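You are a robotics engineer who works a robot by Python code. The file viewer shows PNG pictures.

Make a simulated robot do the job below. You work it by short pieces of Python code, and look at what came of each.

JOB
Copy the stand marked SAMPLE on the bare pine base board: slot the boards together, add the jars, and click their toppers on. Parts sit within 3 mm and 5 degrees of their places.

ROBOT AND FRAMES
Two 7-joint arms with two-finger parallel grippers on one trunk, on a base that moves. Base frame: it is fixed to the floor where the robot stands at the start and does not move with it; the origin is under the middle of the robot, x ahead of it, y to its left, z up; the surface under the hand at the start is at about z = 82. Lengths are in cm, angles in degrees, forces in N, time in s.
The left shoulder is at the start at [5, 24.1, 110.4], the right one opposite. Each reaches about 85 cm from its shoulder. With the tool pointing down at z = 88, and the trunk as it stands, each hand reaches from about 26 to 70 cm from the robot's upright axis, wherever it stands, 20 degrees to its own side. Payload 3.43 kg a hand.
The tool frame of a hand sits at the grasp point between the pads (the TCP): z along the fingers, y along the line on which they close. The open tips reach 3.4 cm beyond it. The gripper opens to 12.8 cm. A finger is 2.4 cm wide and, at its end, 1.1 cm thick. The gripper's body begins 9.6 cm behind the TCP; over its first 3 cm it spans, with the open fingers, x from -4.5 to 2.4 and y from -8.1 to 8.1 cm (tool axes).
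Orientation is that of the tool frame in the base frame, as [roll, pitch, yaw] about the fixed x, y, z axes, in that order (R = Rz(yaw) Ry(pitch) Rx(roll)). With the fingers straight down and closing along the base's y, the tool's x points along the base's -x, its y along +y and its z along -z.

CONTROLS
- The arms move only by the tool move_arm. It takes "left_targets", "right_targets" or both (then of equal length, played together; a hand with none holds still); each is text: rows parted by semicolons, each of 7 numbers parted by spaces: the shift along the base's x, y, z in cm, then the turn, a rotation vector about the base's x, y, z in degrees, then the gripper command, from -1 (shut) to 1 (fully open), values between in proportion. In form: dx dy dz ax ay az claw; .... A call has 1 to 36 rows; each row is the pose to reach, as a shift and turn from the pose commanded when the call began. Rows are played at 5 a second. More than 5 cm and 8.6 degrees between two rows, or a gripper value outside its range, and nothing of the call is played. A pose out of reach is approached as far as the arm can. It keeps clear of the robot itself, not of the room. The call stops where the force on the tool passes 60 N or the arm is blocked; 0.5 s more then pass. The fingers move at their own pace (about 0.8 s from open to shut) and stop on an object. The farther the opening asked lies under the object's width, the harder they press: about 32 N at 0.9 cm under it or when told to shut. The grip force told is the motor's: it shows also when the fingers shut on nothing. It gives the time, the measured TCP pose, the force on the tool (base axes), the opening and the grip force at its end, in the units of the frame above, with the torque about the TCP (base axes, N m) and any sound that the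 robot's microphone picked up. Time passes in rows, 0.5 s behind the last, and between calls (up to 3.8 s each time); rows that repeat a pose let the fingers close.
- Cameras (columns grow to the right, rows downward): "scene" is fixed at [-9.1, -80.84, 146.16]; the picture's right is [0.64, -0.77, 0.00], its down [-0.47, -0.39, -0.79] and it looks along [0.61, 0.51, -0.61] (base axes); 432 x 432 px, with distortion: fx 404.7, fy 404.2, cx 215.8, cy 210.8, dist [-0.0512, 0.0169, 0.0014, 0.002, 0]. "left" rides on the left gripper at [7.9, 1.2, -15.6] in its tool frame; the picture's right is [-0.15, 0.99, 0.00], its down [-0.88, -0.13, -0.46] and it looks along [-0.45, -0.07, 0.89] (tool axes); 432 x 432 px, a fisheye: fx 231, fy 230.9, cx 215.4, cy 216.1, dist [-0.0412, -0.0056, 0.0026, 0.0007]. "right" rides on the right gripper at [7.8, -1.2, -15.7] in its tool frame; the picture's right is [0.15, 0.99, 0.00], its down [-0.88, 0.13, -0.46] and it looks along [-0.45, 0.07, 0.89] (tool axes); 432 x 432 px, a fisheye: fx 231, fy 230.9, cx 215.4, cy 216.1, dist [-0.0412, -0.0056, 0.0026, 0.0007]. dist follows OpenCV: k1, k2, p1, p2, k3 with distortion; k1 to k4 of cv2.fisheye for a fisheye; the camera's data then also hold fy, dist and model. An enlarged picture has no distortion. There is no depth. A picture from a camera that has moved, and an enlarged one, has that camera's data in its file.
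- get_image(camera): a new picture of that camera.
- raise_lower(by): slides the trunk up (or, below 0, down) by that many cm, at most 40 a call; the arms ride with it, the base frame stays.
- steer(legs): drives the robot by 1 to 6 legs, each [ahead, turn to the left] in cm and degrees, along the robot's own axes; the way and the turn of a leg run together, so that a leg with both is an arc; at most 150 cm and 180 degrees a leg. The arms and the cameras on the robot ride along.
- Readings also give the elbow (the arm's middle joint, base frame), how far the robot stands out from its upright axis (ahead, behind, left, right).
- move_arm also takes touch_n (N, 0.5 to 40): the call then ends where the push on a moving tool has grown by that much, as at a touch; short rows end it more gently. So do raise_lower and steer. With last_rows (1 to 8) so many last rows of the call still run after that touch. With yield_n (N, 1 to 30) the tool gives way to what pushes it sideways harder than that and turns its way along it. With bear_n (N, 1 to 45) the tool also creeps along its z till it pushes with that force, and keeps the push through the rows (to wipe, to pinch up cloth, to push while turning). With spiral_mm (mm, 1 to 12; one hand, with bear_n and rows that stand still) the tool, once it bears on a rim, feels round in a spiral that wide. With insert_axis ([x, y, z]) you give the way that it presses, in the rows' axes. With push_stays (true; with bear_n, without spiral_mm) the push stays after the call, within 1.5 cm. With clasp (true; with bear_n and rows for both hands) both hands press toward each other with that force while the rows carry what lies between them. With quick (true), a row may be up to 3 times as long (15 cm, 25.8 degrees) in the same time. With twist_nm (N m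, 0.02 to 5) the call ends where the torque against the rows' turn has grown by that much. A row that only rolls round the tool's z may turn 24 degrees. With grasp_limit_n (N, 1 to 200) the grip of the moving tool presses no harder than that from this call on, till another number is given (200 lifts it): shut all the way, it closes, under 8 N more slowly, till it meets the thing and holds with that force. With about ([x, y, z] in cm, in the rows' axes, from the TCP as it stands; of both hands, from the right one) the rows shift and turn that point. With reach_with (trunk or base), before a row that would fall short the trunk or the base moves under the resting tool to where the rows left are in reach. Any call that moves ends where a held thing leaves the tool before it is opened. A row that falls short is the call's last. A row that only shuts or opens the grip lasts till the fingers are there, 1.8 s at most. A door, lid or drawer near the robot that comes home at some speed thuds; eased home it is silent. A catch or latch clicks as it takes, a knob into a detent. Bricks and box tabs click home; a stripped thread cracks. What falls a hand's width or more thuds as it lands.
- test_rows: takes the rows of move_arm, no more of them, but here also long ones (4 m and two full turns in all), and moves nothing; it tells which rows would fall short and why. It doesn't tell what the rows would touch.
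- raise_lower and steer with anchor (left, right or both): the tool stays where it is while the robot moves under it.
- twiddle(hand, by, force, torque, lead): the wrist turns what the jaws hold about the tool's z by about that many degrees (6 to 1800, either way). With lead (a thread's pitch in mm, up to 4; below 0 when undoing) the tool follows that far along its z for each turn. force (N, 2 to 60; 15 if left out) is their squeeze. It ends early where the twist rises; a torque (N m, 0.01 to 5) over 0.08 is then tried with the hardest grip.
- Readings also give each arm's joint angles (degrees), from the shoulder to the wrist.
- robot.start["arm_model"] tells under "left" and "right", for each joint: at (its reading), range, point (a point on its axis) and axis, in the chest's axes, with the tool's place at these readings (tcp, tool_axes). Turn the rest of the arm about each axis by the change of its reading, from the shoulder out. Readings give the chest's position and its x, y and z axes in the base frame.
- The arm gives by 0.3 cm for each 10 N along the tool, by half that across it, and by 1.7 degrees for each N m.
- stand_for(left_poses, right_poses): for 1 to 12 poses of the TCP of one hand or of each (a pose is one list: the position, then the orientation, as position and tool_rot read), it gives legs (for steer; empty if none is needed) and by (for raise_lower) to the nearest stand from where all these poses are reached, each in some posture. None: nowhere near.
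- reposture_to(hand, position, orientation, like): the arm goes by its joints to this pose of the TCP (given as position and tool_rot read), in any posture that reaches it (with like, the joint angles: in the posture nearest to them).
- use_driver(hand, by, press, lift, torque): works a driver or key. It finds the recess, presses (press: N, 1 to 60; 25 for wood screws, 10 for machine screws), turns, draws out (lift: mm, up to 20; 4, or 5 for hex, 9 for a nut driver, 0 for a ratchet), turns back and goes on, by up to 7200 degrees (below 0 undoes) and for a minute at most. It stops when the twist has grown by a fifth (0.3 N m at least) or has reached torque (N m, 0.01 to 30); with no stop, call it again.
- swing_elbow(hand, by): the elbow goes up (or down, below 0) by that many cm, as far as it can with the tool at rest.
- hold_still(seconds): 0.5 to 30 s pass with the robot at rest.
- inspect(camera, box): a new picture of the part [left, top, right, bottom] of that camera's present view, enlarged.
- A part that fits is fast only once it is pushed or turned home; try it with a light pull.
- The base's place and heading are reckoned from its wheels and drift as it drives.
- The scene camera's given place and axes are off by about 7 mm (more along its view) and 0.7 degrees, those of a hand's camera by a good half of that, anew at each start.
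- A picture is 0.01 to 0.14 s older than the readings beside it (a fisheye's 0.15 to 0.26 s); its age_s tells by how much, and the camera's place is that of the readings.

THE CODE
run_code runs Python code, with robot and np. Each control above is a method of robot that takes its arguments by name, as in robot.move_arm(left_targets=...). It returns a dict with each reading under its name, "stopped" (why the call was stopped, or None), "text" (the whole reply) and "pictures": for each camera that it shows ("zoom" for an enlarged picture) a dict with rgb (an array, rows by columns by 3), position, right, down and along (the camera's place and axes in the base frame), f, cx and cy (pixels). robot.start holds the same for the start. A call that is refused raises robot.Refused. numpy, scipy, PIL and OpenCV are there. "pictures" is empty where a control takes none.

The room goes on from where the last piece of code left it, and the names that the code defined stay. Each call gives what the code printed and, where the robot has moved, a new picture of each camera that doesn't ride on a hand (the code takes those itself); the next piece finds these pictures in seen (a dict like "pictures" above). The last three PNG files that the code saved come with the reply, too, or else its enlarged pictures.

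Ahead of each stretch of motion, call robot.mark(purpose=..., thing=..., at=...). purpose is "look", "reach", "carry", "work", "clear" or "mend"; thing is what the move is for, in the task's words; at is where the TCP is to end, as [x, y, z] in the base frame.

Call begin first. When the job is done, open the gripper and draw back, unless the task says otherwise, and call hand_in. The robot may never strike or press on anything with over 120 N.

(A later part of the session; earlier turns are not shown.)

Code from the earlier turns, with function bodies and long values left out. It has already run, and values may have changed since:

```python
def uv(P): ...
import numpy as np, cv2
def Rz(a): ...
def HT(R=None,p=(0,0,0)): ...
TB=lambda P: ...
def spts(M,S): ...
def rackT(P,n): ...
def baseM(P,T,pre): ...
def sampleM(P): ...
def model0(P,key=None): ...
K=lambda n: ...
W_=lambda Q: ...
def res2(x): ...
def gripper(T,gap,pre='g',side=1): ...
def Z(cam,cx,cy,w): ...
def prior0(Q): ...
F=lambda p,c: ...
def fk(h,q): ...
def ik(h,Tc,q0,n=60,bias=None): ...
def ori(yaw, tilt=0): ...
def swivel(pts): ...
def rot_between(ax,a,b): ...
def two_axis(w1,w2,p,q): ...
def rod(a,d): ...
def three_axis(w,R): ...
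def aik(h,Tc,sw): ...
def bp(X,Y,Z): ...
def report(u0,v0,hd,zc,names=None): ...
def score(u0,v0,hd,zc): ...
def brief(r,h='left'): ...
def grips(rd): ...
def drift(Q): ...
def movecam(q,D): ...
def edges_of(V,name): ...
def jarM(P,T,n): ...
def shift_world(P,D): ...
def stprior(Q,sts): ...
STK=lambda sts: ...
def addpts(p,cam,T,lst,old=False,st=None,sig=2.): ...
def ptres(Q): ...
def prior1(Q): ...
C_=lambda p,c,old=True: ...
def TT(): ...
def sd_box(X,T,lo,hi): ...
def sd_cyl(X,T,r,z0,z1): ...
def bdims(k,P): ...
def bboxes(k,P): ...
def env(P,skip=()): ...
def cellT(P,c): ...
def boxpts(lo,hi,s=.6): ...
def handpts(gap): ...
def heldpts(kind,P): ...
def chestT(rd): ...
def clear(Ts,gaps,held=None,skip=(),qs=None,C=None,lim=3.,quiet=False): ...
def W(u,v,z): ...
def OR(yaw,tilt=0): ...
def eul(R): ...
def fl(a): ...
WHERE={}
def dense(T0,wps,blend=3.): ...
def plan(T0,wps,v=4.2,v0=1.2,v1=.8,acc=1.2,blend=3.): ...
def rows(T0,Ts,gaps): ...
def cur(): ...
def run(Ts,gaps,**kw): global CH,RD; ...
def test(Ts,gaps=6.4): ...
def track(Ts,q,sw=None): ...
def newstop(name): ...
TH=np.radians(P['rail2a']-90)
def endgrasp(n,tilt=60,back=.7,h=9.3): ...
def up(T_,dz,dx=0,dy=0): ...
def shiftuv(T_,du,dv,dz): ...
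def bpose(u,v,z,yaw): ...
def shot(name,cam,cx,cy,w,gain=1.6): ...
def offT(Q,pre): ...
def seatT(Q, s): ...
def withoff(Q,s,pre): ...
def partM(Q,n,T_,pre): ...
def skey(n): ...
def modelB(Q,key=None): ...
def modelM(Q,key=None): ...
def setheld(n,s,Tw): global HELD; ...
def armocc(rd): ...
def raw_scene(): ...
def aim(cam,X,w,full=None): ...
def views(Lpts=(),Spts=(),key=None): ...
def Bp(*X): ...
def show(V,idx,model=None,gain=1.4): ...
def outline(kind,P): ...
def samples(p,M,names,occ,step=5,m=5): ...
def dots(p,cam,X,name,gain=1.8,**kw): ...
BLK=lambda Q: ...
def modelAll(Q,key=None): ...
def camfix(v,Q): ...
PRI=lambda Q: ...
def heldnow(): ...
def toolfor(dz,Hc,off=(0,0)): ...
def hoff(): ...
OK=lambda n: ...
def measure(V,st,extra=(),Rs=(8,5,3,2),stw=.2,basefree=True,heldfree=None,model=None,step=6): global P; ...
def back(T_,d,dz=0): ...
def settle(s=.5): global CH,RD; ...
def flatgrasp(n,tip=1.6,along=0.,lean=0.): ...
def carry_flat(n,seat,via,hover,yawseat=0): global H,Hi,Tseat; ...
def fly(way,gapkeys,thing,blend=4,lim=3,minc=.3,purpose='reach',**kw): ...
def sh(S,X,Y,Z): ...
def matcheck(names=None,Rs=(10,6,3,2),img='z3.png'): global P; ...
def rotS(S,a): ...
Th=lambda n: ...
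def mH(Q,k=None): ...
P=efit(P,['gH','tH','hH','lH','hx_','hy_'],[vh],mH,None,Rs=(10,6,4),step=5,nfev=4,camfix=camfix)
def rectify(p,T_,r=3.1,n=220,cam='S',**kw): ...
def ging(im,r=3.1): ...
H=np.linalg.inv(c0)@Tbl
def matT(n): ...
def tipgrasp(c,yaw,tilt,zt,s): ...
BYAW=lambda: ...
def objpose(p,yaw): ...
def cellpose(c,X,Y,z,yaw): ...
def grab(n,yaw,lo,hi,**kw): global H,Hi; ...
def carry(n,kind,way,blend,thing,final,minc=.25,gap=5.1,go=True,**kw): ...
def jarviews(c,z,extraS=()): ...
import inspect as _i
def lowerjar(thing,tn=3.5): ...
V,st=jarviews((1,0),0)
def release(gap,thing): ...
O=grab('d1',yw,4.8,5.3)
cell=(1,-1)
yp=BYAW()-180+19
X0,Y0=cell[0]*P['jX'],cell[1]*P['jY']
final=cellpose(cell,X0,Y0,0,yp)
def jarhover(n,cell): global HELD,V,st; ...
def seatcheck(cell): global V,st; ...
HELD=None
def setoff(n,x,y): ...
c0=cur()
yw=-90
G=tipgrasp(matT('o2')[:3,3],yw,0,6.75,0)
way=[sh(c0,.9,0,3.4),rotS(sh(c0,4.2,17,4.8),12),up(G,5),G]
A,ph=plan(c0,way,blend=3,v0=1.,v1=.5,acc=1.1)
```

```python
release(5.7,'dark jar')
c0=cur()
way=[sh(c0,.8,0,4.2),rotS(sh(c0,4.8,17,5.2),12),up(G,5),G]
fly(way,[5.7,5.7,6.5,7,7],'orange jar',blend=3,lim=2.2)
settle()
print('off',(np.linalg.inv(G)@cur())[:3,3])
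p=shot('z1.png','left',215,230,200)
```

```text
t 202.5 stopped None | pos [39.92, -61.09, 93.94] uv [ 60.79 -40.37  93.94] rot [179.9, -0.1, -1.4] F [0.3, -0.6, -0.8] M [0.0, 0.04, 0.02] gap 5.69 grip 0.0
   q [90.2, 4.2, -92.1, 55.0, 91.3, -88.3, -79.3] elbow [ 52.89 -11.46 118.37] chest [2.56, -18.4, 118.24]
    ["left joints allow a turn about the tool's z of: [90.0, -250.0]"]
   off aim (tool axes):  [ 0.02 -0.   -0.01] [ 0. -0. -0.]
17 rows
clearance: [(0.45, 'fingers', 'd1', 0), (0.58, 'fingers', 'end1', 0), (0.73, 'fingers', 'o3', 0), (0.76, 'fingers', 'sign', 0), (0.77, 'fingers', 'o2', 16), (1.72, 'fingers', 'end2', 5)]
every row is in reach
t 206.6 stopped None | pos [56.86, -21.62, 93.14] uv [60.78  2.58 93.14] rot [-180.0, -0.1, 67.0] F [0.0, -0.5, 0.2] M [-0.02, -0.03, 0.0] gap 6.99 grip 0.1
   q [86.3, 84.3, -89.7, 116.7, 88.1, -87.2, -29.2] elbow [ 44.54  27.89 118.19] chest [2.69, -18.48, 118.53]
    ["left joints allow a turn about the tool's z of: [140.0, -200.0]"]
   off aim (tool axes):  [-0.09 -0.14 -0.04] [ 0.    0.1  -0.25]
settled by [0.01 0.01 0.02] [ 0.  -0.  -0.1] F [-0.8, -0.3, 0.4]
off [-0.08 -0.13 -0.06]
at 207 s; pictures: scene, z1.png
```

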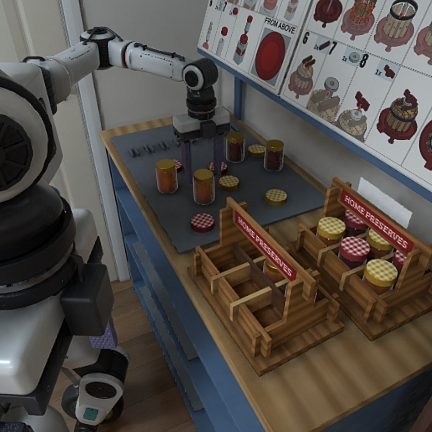

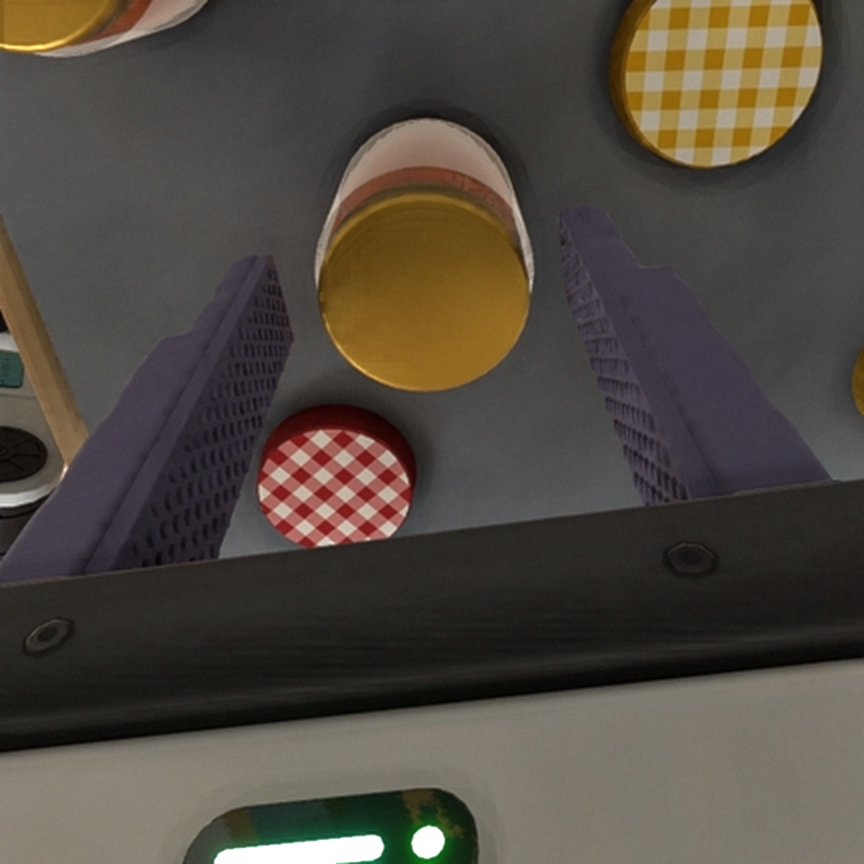

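```python
robot.mark(purpose='reach',thing='orange jar',at=fl(cur()[:3,3]))
O=grab('o2',yw,4.8,5.3)
cell=(-1,-1); yp=BYAW()-19; X0,Y0=cell[0]*P['jX'],cell[1]*P['jY']
final=cellpose(cell,X0,Y0,0,yp)
way=[up(O,4.5),cellpose(cell,-7.4,17,8.2,yp-25),cellpose(cell,-7.6,8.5,8.2,yp-10),cellpose(cell,-4.9,Y0+.7,8.2,yp),cellpose(cell,X0-.5,Y0,6.8,yp)]
ok=carry('o2','jar',way,3,'orange jar',final,go=False); print(ok)
```

```text
t 208.6 stopped None | pos [56.88, -21.62, 93.18] uv [60.8   2.59 93.18] rot [180.0, -0.1, 66.8] F [-0.5, -0.4, -0.3] M [0.03, 0.01, -0.02] gap 5.01 grip 31.4
   q [86.3, 84.3, -89.6, 116.6, 88.1, -87.2, -29.5] elbow [ 44.54  27.89 118.19] chest [2.69, -18.48, 118.53]
    ["left joints allow a turn about the tool's z of: [140.0, -200.0]"]
   off aim (tool axes):  [-0.01  0.01 -0.02] [-0.  -0.   0.3]
part in hand [ 0.07 -0.   10.23]
18 rows
clearance: [(0.63, 'held', 'end1', 16), (0.78, 'held', 'rail1', 16), (0.85, 'held', 'div2', 16), (0.9, 'held', 'sign', 16), (0.91, 'fingers', 'end1', 16), (1.18, 'held', 'spine', 16), (1.3, 'fingers', 'sign', 16), (1.59, 'fingers', 'end2', 10), (1.8, 'held', 'end2', 9), (2.15, 'held', 'div1', 11)]
at the seat clearance: [(0.34, 'fingers', 'end1', 0), (0.46, 'fingers', 'sign', 0), (0.76, 'fingers', 'div2', 0), (1.03, 'fingers', 'spine', 0), (1.14, 'fingers', 'rail1', 0)]
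every row is in reach
True
at 209 s; pictures: scene
```

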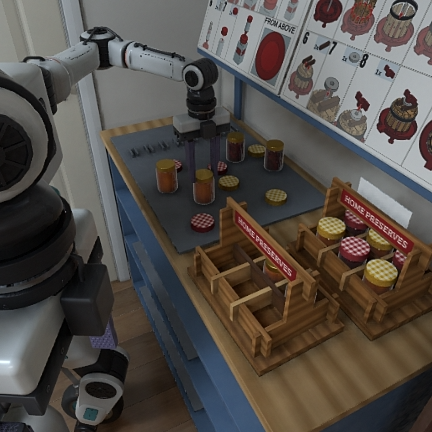

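```python
carry('o2','jar',way,3,'orange jar',final)
jarhover('o2',cell)
```

```text
18 rows
clearance: [(0.63, 'held', 'end1', 16), (0.78, 'held', 'rail1', 16), (0.85, 'held', 'div2', 16), (0.9, 'held', 'sign', 16), (0.91, 'fingers', 'end1', 16), (1.18, 'held', 'spine', 16), (1.3, 'fingers', 'sign', 16), (1.59, 'fingers', 'end2', 10), (1.8, 'held', 'end2', 9), (2.15, 'held', 'div1', 11)]
at the seat clearance: [(0.34, 'fingers', 'end1', 0), (0.46, 'fingers', 'sign', 0), (0.76, 'fingers', 'div2', 0), (1.03, 'fingers', 'spine', 0), (1.14, 'fingers', 'rail1', 0)]
every row is in reach
t 212.7 stopped None | pos [33.02, -58.38, 100.69] uv [ 53.38 -40.61 100.69] rot [-179.9, -0.1, 140.7] F [0.5, 0.0, -2.1] M [0.01, -0.01, 0.02] gap 5.01 grip 32.3
   q [97.9, 5.2, -91.2, 70.2, 97.7, -92.2, 77.1] elbow [ 53.11 -10.47 122.88] chest [2.69, -18.44, 118.74]
    ["left joints allow a turn about the tool's z of: [250.0, -120.0]"]
   off aim (tool axes):  [-0.15  0.27  0.02] [0.1  0.   0.22]
settled by [ 0.02 -0.01  0.01] [-0.   0.1 -0. ] F [-0.1, 0.8, -3.0]
by arm [np.float64(-0.27), np.float64(0.19), np.float64(6.79)] [0. 0. 1.]
views: [(334, 0.31), (521, 0.35), (858, 0.29), (264, 0.32), (509, 0.27), (536, 0.29), (587, 0.25), (424, 0.29)]
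Hx=-0.155(0.01) Hy=0.066(0.01) Hz=6.860(0.04) st30tx=0.150(0.04) st30ty=0.062(0.03) st30tz=0.085(0.03) st30rx=0.032(0.07) st30ry=-0.017(0.07) st30rz=-0.027(0.04) bxx=39.090(0.00) byy=-53.004(0.00) ba=-20.148(0.02)
at 213 s; pictures: scene, z1.png, z2.png
```

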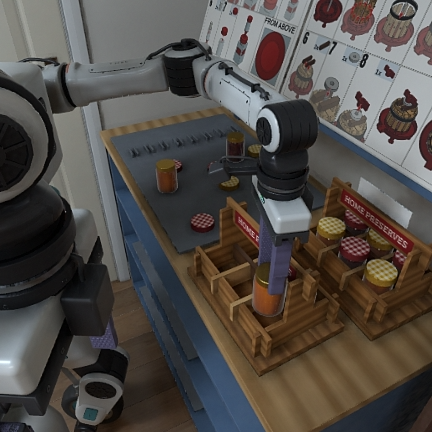

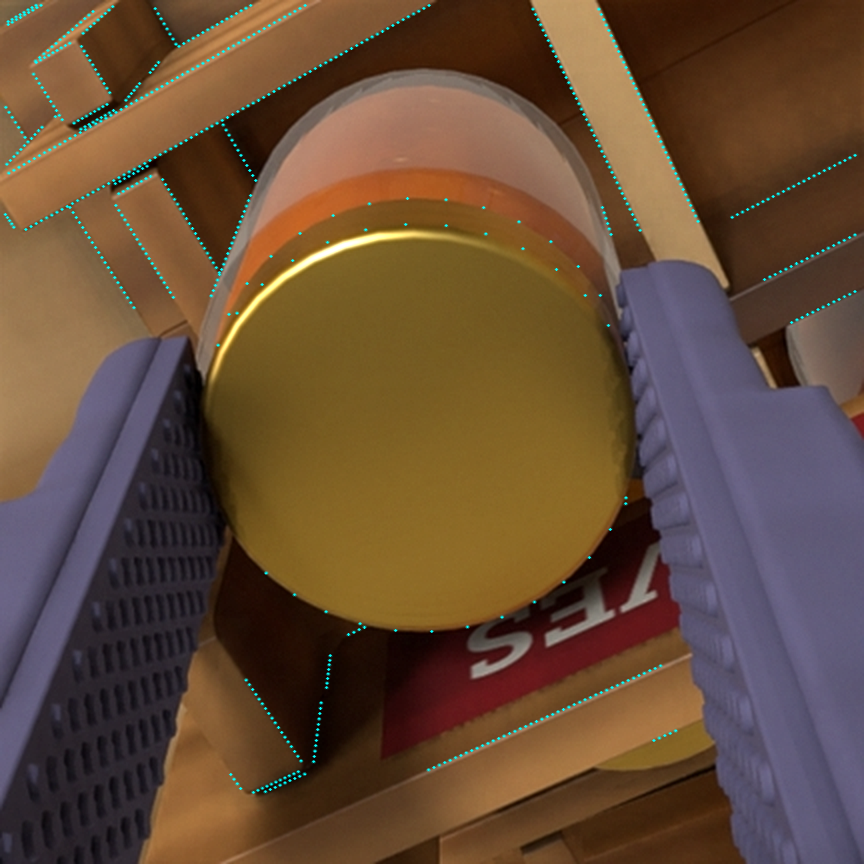

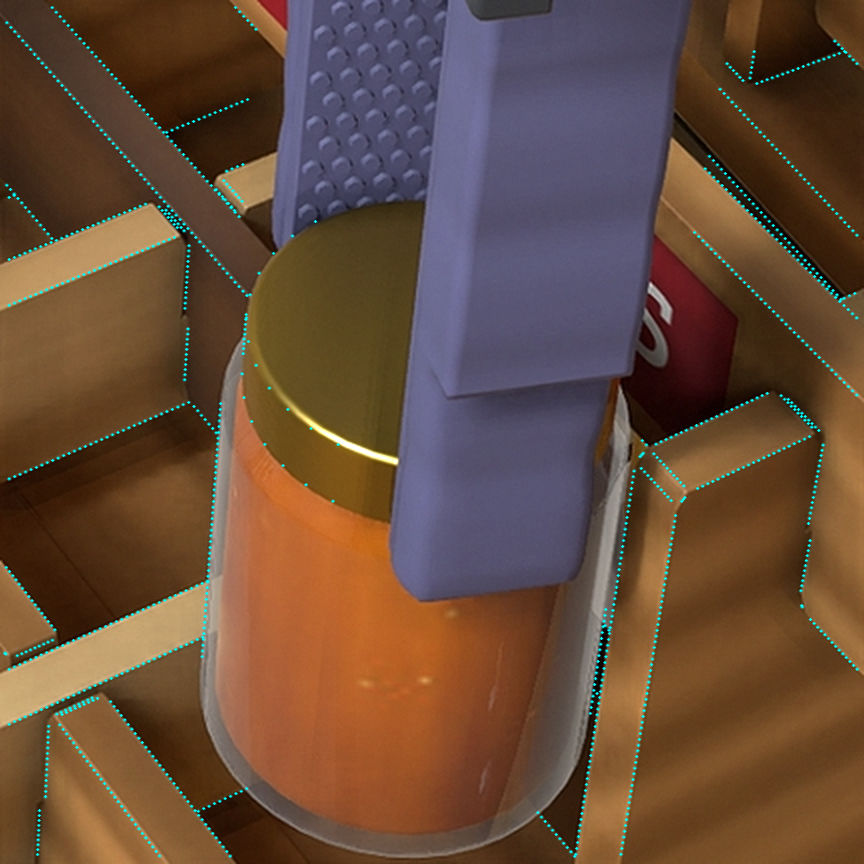

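```python
lowerjar('orange jar')
seatcheck(cell)
```

```text
clearance: [(0.37, 'fingers', 'div2', 8), (0.44, 'fingers', 'end1', 8), (0.64, 'fingers', 'sign', 8), (0.93, 'fingers', 'rail1', 8), (0.97, 'fingers', 'spine', 8)]
t 217.0 stopped stopped in row 9 (left hand): the force on the tool changed by as much as was asked; the commanded pose now lies on the row's line, as far along as the tool got | pos [33.01, -58.56, 93.88] uv [ 53.44 -40.78  93.88] rot [-179.9, -0.2, 140.7] F [-0.6, 0.0, -2.5] M [-0.02, -0.03, 0.02] gap 5.01 grip 31.6
   q [92.6, 5.3, -95.5, 70.8, 94.4, -85.9, 77.3] elbow [ 53.36 -10.88 119.53] chest [2.7, -18.52, 118.1]
    ["left joints allow a turn about the tool's z of: [250.0, -90.0]", "stopped in row 9 (left hand): the force on the tool changed by as much as was asked; the commanded pose now lies on the row's line, as far along as the tool got"]
   off aim (tool axes):  [ 0.09 -0.14 -0.34] [-0.  0.  0.]
jar by arm [-3.9  -7.29 -0.03] [0. 0. 1.] went -6.820000000000007 of -6.859708840783361
views: [(321, 0.23), (556, 0.46), (783, 0.36), (232, 0.52), (439, 0.36), (598, 0.3), (572, 0.26), (423, 0.3)]
Hx=-0.067(0.01) Hy=-0.028(0.01) Hz=0.080(0.04) st31tx=0.033(0.03) st31ty=0.078(0.03) st31tz=0.059(0.02) st31rx=0.039(0.07) st31ry=0.133(0.07) st31rz=0.007(0.04) bxx=39.089(0.00) byy=-53.009(0.01) ba=-20.146(0.02)
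at 217 s; pictures: scene, z1.png, z2.png
```

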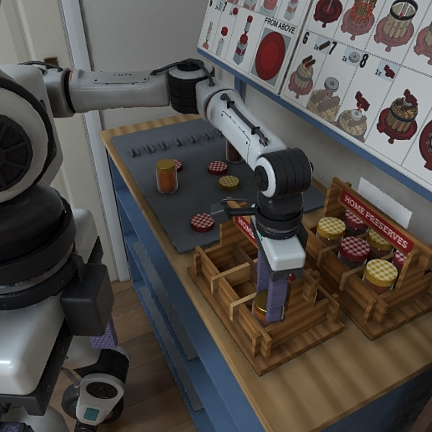

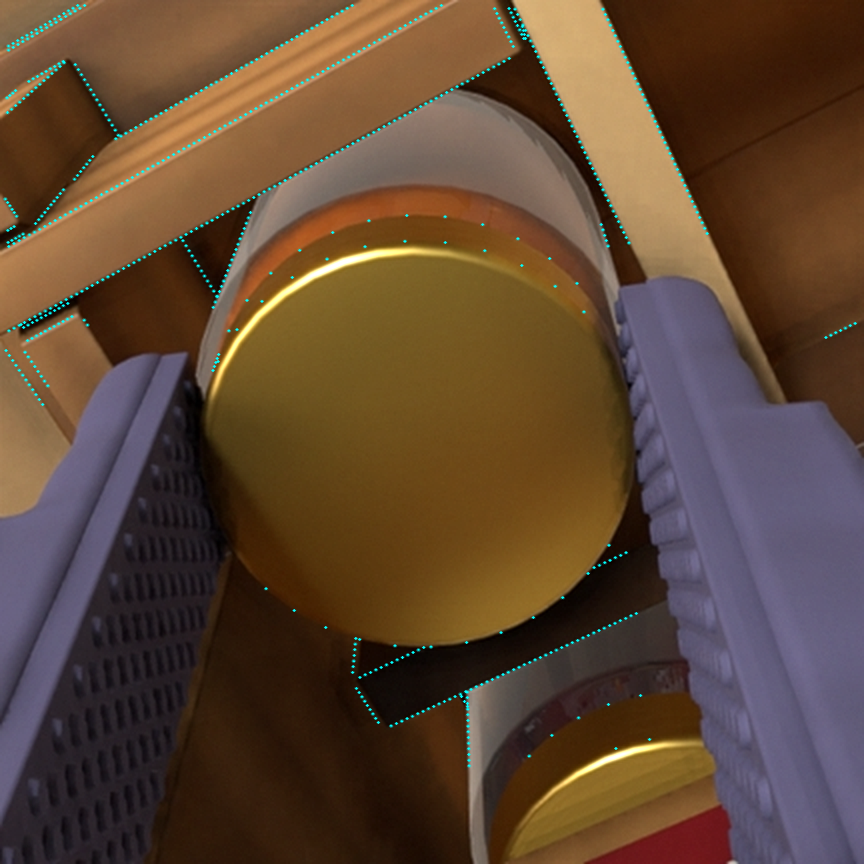

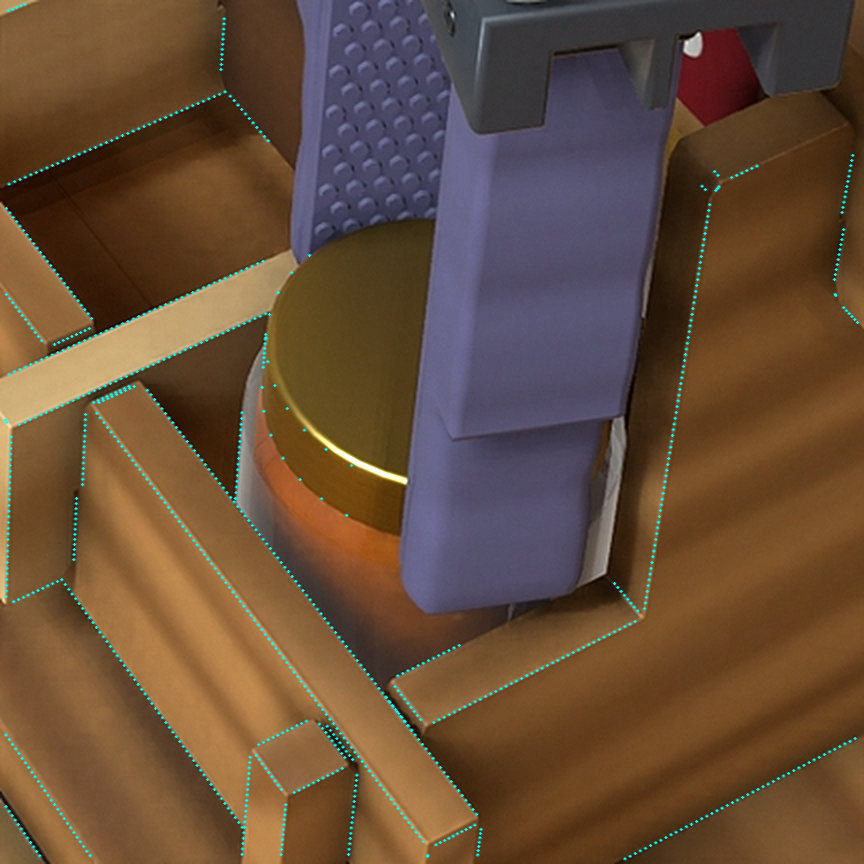

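```python
WHERE['o2']=cell; HELD=None; setoff('o2',P['Hx'],P['Hy'])
c0=cur()
for tilt,zt,s in ((35,7.25,.5),(40,7.3,.6),(45,7.4,.65)):
  for yw in (3,-8):
    G=tipgrasp(matT('d3')[:3,3],yw,tilt,zt,s)
    print('--',tilt,yw); clear([G,up(G,1.5)],7,lim=3.); clear([G],5.1,lim=1.); r_=test([G]) 
    O=objpose(matT('d3')[:3,3],yw); Hh=np.linalg.inv(G)@O
    F=cellpose((-1,0),-P['jX'],0,0,BYAW())@np.linalg.inv(Hh)
    clear([F,up(F,7)],5.8,lim=1.5,skip=['d3']); r_=test([up(F,7),F])
```

```text
-- 35 3
clearance: [(-1.12, 'body', 'ledge', 1), (0.19, 'body', 'sheets', 1), (0.73, 'fingers', 'd3', 0)]
clearance: [(-0.62, 'body', 'ledge', 0), (-0.0, 'fingers', 'd3', 0)]
every row is in reach
clearance: [(0.48, 'fingers', 'div1', 0), (0.48, 'fingers', 'div2', 0), (0.55, 'fingers', 'o2', 0)]
every row is in reach
-- 35 -8
clearance: [(-1.26, 'body', 'ledge', 1), (0.12, 'body', 'sheets', 1), (0.73, 'fingers', 'd3', 0)]
clearance: [(-0.65, 'body', 'ledge', 0), (-0.0, 'fingers', 'd3', 0)]
every row is in reach
clearance: [(0.48, 'fingers', 'div1', 0), (0.48, 'fingers', 'div2', 0), (0.55, 'fingers', 'o2', 0)]
every row is in reach
-- 40 3
clearance: [(-0.23, 'body', 'ledge', 1), (0.71, 'fingers', 'd3', 0), (1.27, 'body', 'sheets', 1)]
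clearance: [(-0.0, 'fingers', 'd3', 0), (0.64, 'body', 'ledge', 0)]
every row is in reach
clearance: [(0.45, 'fingers', 'div1', 0), (0.45, 'fingers', 'div2', 0), (0.52, 'fingers', 'o2', 0)]
every row is in reach
-- 40 -8
clearance: [(-0.23, 'body', 'ledge', 1), (0.71, 'fingers', 'd3', 0), (1.12, 'body', 'sheets', 1)]
clearance: [(-0.0, 'fingers', 'd3', 0), (0.5, 'body', 'ledge', 0)]
every row is in reach
clearance: [(0.45, 'fingers', 'div1', 0), (0.45, 'fingers', 'div2', 0), (0.52, 'fingers', 'o2', 0)]
every row is in reach
-- 45 3
clearance: [(0.7, 'fingers', 'd3', 0), (0.96, 'body', 'ledge', 1), (2.74, 'body', 'sheets', 1)]
clearance: [(-0.0, 'fingers', 'd3', 0)]
every row is in reach
clearance: [(0.47, 'fingers', 'div1', 0), (0.47, 'fingers', 'div2', 0), (0.52, 'fingers', 'o2', 0)]
every row is in reach
-- 45 -8
clearance: [(0.7, 'fingers', 'd3', 0), (0.72, 'body', 'ledge', 1), (2.53, 'body', 'sheets', 1)]
clearance: [(-0.0, 'fingers', 'd3', 0)]
every row is in reach
clearance: [(0.47, 'fingers', 'div1', 0), (0.47, 'fingers', 'div2', 0), (0.52, 'fingers', 'o2', 0)]
every row is in reach
at 217 s; pictures: scene
```

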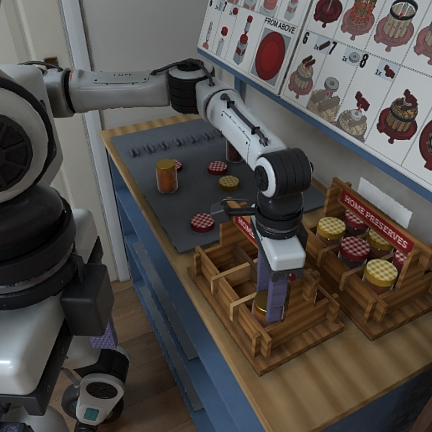

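```python
matcheck(['d3','d2','o1'],img=None)
yw=3; tilt,zt,s=48,7.57,.65
G=tipgrasp(matT('d3')[:3,3],yw,tilt,zt,s)
def hb(T_,d,dz=0):   # back along the hand's heading, level
    h=T_[:3,2].copy(); h[2]=0; h/=np.linalg.norm(h); return HT(None,-h*d+[0,0,dz])@T_
pre=hb(G,5.5,1.5)
c0=cur()
def TT(u,v,z,yaw,tilt): return HT(OR(yaw,tilt),W(u,v,z))
print(uv(G[:3,3]),uv(pre[:3,3]))
way=[sh(c0,-.8,0,4.2),TT(49.5,-17,98.5,-8,14),TT(66,5,97,3,44),pre]
A,ph=plan(c0,way,blend=4,v0=1.,v1=.5,acc=1.1); print(len(A)); clear(A+[G],list(np.interp(ph,range(5),[5.7,5.7,6.5,8,8]))+[8],lim=4); test(A+[G]);
```

```text
{'d3': ([86.38, 8.51], 0.0), 'd2': ([78.59, 18.14], 0.0), 'o1': ([53.97, 11.89], 0.0)}
[[84.51  8.41 92.8 ]] [[79.01  8.12 94.3 ]]
20
Traceback (most recent call last):
  File "code108", line 11, in <module>
    A,ph=plan(c0,way,blend=4,v0=1.,v1=.5,acc=1.1); print(len(A)); clear(A+[G],list(np.interp(ph,range(5),[5.7,5.7,6.5,8,8]))+[8],lim=4); test(A+[G]);
                                                                  ~~~~~^^^^^^^^^^^^^^^^^^^^^^^^^^^^^^^^^^^^^^^^^^^^^^^^^^^^^^^^^^^^^^^^
TypeError: TT() missing 5 required positional arguments: 'u', 'v', 'z', 'yaw', and 'tilt'
at 217 s; pictures: 624_zoom.png, 625_zoom.png, 626_zoom.png
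```

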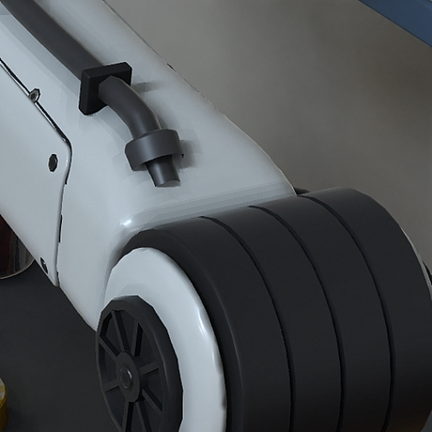

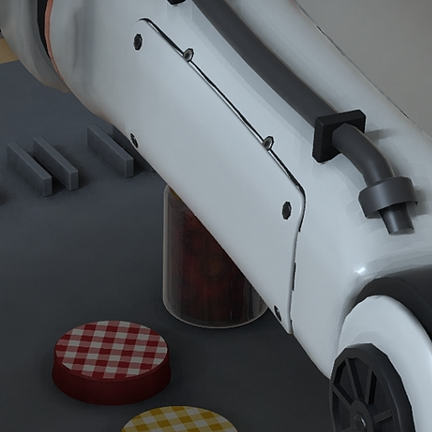

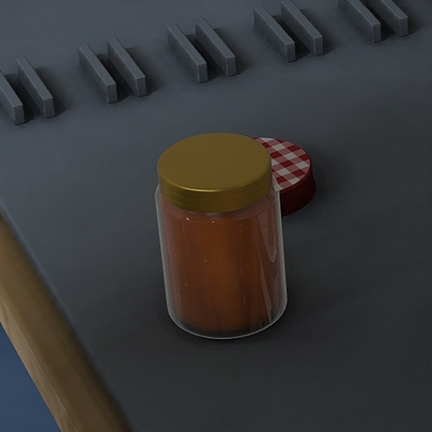

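```python
import types,dis,gc
def names(co):
    s=set(co.co_names)
    for c in co.co_consts:
        if isinstance(c,types.CodeType): s|=names(c)
    return s
for k,f in list(globals().items()):
    if isinstance(f,types.FunctionType) and f.__globals__ is globals():
        n=names(f.__code__)&{'TT','hb','release','setoff','pre','tilt','zt','s','names'}
        if n: print(k,n)
import linecache
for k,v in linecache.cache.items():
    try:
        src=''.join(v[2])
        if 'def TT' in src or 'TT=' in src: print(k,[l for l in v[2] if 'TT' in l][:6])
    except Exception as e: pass
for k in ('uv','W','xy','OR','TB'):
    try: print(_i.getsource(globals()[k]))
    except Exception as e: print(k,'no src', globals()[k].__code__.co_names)
```

```text
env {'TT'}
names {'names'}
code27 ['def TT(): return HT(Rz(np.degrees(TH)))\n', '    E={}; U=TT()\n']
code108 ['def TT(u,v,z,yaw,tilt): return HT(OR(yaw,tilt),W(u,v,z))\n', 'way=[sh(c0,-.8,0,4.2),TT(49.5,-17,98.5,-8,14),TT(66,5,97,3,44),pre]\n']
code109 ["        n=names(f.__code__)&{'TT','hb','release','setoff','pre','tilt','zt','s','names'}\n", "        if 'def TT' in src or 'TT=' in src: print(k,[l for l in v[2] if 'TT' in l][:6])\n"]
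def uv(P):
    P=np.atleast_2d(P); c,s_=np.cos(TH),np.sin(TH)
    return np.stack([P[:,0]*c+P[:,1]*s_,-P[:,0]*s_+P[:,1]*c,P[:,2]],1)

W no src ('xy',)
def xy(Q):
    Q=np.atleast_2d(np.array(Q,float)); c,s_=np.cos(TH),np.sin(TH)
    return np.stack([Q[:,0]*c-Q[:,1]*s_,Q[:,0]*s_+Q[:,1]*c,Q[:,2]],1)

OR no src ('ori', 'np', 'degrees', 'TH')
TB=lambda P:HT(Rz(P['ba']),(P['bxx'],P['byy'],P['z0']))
at 217 s; pictures: none, as the robot has not moved
```

```python
def TT(): return HT(Rz(np.degrees(TH)))
def pose_uv(u,v,z,yaw,tilt): return HT(OR(yaw,tilt),W(u,v,z))
import re
SRC={k:''.join(v[2]) for k,v in linecache.cache.items() if k.startswith('code')}
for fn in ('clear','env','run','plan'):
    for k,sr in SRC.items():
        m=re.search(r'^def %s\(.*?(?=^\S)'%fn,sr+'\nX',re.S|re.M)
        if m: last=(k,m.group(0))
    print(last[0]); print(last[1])
way=[sh(c0,-.8,0,4.2),pose_uv(49.5,-17,98.5,-8,14),pose_uv(66,5,97,3,44),pre]
A,ph=plan(c0,way,blend=4,v0=1.,v1=.5,acc=1.1); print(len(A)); clear(list(A)+[G],list(np.interp(ph,range(5),[5.7,5.7,6.5,8,8]))+[8],lim=4); test(list(A)+[G]);
```

```text
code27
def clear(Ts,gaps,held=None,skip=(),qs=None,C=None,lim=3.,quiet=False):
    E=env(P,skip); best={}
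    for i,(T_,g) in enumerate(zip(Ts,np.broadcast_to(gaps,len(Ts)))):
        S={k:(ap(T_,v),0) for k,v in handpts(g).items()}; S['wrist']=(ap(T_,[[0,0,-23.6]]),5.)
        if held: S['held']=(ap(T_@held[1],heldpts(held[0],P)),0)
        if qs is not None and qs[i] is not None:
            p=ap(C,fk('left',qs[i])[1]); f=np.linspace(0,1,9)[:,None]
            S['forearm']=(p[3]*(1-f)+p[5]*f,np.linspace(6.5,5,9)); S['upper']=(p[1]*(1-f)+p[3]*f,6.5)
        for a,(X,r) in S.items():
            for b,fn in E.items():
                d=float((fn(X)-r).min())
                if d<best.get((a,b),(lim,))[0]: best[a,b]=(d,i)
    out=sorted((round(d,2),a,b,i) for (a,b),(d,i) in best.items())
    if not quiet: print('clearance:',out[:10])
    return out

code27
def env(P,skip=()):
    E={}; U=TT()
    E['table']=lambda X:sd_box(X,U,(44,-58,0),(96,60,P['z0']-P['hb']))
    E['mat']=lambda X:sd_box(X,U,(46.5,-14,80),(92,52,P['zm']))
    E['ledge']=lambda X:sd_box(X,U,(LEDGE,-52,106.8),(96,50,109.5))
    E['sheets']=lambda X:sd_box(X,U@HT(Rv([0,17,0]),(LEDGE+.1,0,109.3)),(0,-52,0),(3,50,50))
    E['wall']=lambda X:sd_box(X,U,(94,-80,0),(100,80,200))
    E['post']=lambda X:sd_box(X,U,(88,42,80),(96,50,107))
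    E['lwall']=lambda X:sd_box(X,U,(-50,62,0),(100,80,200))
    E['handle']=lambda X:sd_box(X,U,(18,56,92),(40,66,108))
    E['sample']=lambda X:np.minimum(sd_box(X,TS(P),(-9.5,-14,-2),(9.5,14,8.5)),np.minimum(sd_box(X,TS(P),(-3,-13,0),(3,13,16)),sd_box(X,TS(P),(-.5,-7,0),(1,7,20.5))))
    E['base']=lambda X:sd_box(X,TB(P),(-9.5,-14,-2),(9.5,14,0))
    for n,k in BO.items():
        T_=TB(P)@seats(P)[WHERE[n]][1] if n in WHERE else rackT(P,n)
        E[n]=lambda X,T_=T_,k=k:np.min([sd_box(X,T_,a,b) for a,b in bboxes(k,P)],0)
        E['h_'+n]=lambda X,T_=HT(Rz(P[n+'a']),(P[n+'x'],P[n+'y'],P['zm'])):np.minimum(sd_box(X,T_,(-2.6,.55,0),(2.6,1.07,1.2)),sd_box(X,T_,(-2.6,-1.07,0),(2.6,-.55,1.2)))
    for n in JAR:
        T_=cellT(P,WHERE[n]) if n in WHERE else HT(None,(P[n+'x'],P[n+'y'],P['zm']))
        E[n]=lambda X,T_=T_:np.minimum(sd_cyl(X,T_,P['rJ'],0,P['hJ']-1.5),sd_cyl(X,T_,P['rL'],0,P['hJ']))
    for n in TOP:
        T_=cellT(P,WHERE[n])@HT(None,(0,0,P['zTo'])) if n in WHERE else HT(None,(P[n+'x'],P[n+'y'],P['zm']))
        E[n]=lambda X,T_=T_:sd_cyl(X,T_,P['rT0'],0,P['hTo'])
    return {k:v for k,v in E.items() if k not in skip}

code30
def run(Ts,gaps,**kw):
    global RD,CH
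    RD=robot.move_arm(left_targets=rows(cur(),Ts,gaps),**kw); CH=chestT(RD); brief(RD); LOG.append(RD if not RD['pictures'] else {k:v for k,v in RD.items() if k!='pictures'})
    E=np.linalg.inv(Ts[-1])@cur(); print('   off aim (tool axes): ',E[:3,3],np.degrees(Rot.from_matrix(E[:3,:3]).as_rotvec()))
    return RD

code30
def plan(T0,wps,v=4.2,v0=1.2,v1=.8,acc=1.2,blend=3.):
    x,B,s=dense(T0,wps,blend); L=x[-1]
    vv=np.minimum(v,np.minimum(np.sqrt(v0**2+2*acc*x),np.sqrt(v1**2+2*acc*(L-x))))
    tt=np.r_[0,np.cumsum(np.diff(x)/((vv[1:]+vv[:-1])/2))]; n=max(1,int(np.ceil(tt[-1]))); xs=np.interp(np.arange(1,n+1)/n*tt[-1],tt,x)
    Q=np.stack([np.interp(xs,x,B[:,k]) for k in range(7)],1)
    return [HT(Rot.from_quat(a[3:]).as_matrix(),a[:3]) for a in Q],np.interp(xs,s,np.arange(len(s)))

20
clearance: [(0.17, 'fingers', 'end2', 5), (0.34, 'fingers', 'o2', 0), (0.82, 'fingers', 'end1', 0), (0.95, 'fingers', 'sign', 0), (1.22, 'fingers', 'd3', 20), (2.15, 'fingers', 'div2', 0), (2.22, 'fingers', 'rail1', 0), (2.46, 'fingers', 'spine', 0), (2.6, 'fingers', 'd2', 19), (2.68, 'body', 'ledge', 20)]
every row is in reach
at 217 s; pictures: scene
```

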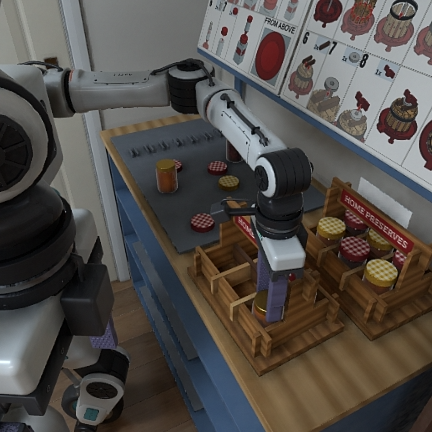

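```python
def wayd3(c0): return [sh(c0,-.8,0,4.2),pose_uv(47,-20,98.5,-8,12),pose_uv(66,5,97,3,44),pre]
A,ph=plan(c0,wayd3(c0),blend=3,v0=1.,v1=.5,acc=1.1); cl=clear(A,np.interp(ph,range(5),[5.7,5.7,6.5,8,8]),lim=4)
assert not [c for c in cl if c[2]=='end2' and c[0]<1.5]
release(5.7,'orange jar')
fly(wayd3(cur()),[5.7,5.7,6.5,8,8],'dark jar',blend=3,lim=2.2,minc=.25)
settle()
p=shot('z1.png','left',215,190,220)
```

```text
clearance: [(0.37, 'fingers', 'o2', 0), (0.83, 'fingers', 'end1', 0), (0.96, 'fingers', 'sign', 0), (2.18, 'fingers', 'div2', 0), (2.25, 'fingers', 'rail1', 0), (2.3, 'fingers', 'end2', 5), (2.5, 'fingers', 'spine', 0), (2.6, 'fingers', 'd2', 19), (3.57, 'fingers', 'd1', 0), (3.74, 'fingers', 'd3', 19)]
t 217.8 stopped None | pos [33.02, -58.57, 93.89] uv [ 53.46 -40.78  93.89] rot [-179.9, -0.2, 140.7] F [-0.8, -0.2, 0.1] M [-0.02, -0.01, -0.03] gap 5.73 grip 0.0
   q [92.6, 5.3, -95.4, 70.8, 94.4, -85.9, 77.3] elbow [ 53.36 -10.88 119.53] chest [2.7, -18.52, 118.11]
    ["left joints allow a turn about the tool's z of: [250.0, -90.0]"]
   off aim (tool axes):  [-0.01 -0.   -0.01] [-0.  0.  0.]
20 rows
clearance: [(0.38, 'fingers', 'o2', 0), (0.82, 'fingers', 'end1', 0), (0.95, 'fingers', 'sign', 0), (2.19, 'fingers', 'div2', 0)]
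left hand would fall short: row 12, 13 (row 12: joint 4 at its end (1 is at the shoulder); short by 3.0 cm and 4.0 degrees; another posture of the arm reaches the last pose; with reach_with the robot looks for a place from which the rows are in reach)
Traceback (most recent call last):
  File "code111", line 5, in <module>
    fly(wayd3(cur()),[5.7,5.7,6.5,8,8],'dark jar',blend=3,lim=2.2,minc=.25)
    ~~~^^^^^^^^^^^^^^^^^^^^^^^^^^^^^^^^^^^^^^^^^^^^^^^^^^^^^^^^^^^^^^^^^^^^
  File "code68", line 8, in fly
    assert 'every row' in r_['text'] and (not cl or cl[0][0]>minc)
           ^^^^^^^^^^^^^^^^^^^^^^^^^^^^^^^^^^^^^^^^^^^^^^^^^^^^^^^
AssertionError
at 218 s; pictures: scene
```

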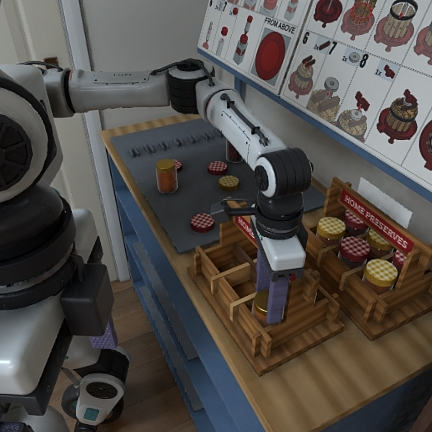

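```python
c0=cur()
def wayd3(c0): return [sh(c0,-.8,0,4.2),pose_uv(48.3,-20,98.5,-8,4),pose_uv(66,1,97,3,32),pre]
A,ph=plan(c0,wayd3(c0),blend=3,v0=1.,v1=.5,acc=1.1); print(len(A)); cl=clear(A,np.interp(ph,range(5),[5.7,5.7,6.5,8,8]),lim=4); test(A)
O=objpose(matT('d3')[:3,3],yw); Hh=np.linalg.inv(G)@O; Hhi=np.linalg.inv(Hh)
cell=(-1,0); yp=BYAW(); X0,Y0=-P['jX'],0
def jp(u,v,dz,yaw): return objpose(W(u,v,P['zm']+dz),yaw)
for ym in (3,20,30):
    way=[jp(84.5,8.3,1.2,3),jp(76,5,4,3),jp(62,-11,9,ym),cellpose(cell,-7.4,15,8.2,ym),cellpose(cell,-7.4,7.5,8.2,(ym+3)/2),cellpose(cell,X0-.8,.8,8.0,yp),cellpose(cell,X0-.5,Y0,6.8,yp)]
    B,ph=plan(G,[w@Hhi for w in way],blend=3,v0=.7,v1=.4,acc=.9); print(ym,len(B)); clear(B[1:],5.1,held=('jar',Hh),skip=['d3'],lim=2.5)
    test([A[i] for i in (2,5,8,11,14,17)]+[G]+list(B))
```

```text
19
clearance: [(0.41, 'fingers', 'o2', 0), (0.82, 'fingers', 'end1', 0), (0.95, 'fingers', 'sign', 0), (1.89, 'fingers', 'end2', 7), (2.22, 'fingers', 'div2', 0), (2.3, 'fingers', 'rail1', 0), (2.53, 'fingers', 'spine', 0), (2.6, 'fingers', 'd2', 18), (3.56, 'fingers', 'd1', 0), (3.74, 'fingers', 'd3', 18)]
every row is in reach
3 20
clearance: [(0.78, 'held', 'rail1', 18), (0.85, 'held', 'div1', 18), (0.85, 'held', 'div2', 18), (0.9, 'held', 'sign', 18), (1.18, 'held', 'spine', 18), (1.4, 'held', 'mat', 0), (1.66, 'held', 'end2', 13), (1.76, 'held', 'o2', 18), (1.84, 'fingers', 'end2', 11), (1.84, 'fingers', 'sign', 10)]
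left hand would fall short: row 18, 19, 20 (row 18: joint 4 at its end (1 is at the shoulder); short by 3.0 cm and 0.0 degrees; another posture of the arm reaches the last pose; with reach_with the robot looks for a place from which the rows are in reach)
20 20
clearance: [(0.78, 'held', 'rail1', 18), (0.85, 'held', 'div1', 18), (0.85, 'held', 'div2', 18), (0.9, 'held', 'sign', 18), (1.18, 'held', 'spine', 18), (1.27, 'fingers', 'sign', 11), (1.4, 'held', 'mat', 0), (1.66, 'held', 'end2', 13), (1.76, 'held', 'o2', 18), (1.86, 'fingers', 'end2', 11)]
every row is in reach
30 20
clearance: [(0.78, 'held', 'rail1', 18), (0.85, 'held', 'div1', 18), (0.85, 'held', 'div2', 18), (0.9, 'held', 'sign', 18), (1.18, 'held', 'spine', 18), (1.36, 'fingers', 'sign', 11), (1.41, 'held', 'mat', 0), (1.65, 'held', 'end2', 13), (1.73, 'fingers', 'end2', 11), (1.76, 'held', 'o2', 18)]
every row is in reach
at 218 s; pictures: scene
```

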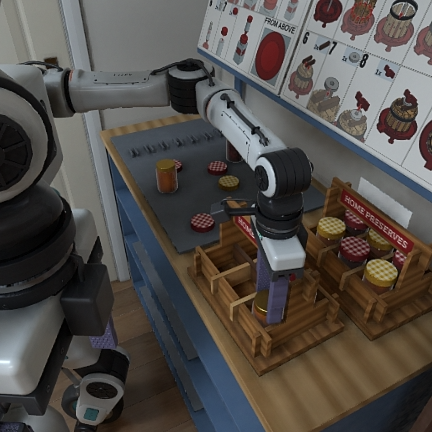

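```python
fly(wayd3(cur()),[5.7,5.7,6.5,8,8],'dark jar',blend=3,lim=2.2,minc=.25)
settle()
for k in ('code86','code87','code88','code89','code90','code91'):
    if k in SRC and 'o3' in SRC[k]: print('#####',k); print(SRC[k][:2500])
p=shot('z1.png','left',215,190,220)
```

```text
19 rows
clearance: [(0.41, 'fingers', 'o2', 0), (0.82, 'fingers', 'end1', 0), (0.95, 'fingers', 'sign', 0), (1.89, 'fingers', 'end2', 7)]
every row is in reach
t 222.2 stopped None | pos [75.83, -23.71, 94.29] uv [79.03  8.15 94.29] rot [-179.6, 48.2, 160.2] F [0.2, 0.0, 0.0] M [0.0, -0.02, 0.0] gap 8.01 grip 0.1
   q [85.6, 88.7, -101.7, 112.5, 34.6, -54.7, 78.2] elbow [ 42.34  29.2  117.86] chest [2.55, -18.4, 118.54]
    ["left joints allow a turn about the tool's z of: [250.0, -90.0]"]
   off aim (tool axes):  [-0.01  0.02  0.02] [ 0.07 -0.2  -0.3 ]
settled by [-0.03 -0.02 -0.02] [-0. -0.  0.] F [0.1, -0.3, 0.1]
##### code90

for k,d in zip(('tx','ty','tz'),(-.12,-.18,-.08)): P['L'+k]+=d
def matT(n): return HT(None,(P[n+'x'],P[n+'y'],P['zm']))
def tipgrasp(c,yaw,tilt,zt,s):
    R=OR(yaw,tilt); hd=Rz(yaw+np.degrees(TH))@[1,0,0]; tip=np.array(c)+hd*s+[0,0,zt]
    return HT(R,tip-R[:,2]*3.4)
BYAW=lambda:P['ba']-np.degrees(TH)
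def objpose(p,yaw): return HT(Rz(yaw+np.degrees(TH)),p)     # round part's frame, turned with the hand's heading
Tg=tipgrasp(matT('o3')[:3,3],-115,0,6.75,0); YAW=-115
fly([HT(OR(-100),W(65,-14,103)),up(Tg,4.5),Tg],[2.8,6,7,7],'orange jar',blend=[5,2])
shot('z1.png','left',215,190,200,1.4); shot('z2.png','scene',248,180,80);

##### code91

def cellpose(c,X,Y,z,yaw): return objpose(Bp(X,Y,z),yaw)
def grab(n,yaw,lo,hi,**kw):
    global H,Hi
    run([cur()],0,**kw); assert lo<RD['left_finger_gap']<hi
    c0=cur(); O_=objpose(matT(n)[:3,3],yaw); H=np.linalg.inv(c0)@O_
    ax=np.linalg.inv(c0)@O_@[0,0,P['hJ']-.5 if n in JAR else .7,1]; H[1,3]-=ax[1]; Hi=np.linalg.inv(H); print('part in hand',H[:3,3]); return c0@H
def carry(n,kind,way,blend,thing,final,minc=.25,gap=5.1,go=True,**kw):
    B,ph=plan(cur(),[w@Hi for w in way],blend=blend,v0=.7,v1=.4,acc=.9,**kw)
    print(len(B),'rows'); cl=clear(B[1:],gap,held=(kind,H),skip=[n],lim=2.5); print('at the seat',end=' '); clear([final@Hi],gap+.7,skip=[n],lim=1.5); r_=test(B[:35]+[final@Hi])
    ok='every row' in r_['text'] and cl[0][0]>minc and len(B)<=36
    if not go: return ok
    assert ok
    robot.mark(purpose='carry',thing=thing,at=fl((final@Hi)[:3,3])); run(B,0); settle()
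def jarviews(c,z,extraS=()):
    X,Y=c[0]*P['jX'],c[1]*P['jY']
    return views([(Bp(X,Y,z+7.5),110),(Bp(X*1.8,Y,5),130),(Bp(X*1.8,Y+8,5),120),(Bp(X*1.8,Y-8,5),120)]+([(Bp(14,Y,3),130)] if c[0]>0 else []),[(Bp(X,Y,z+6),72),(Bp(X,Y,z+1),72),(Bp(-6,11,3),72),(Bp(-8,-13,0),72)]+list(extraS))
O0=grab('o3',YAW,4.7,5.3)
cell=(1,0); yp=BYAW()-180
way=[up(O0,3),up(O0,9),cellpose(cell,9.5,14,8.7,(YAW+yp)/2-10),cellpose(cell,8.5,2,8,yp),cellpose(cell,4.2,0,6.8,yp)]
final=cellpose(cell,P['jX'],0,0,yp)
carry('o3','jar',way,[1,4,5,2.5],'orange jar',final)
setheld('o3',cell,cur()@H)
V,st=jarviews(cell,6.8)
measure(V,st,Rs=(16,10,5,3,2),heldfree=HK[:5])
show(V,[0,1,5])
at 223 s; pictures: scene, z1.png
```

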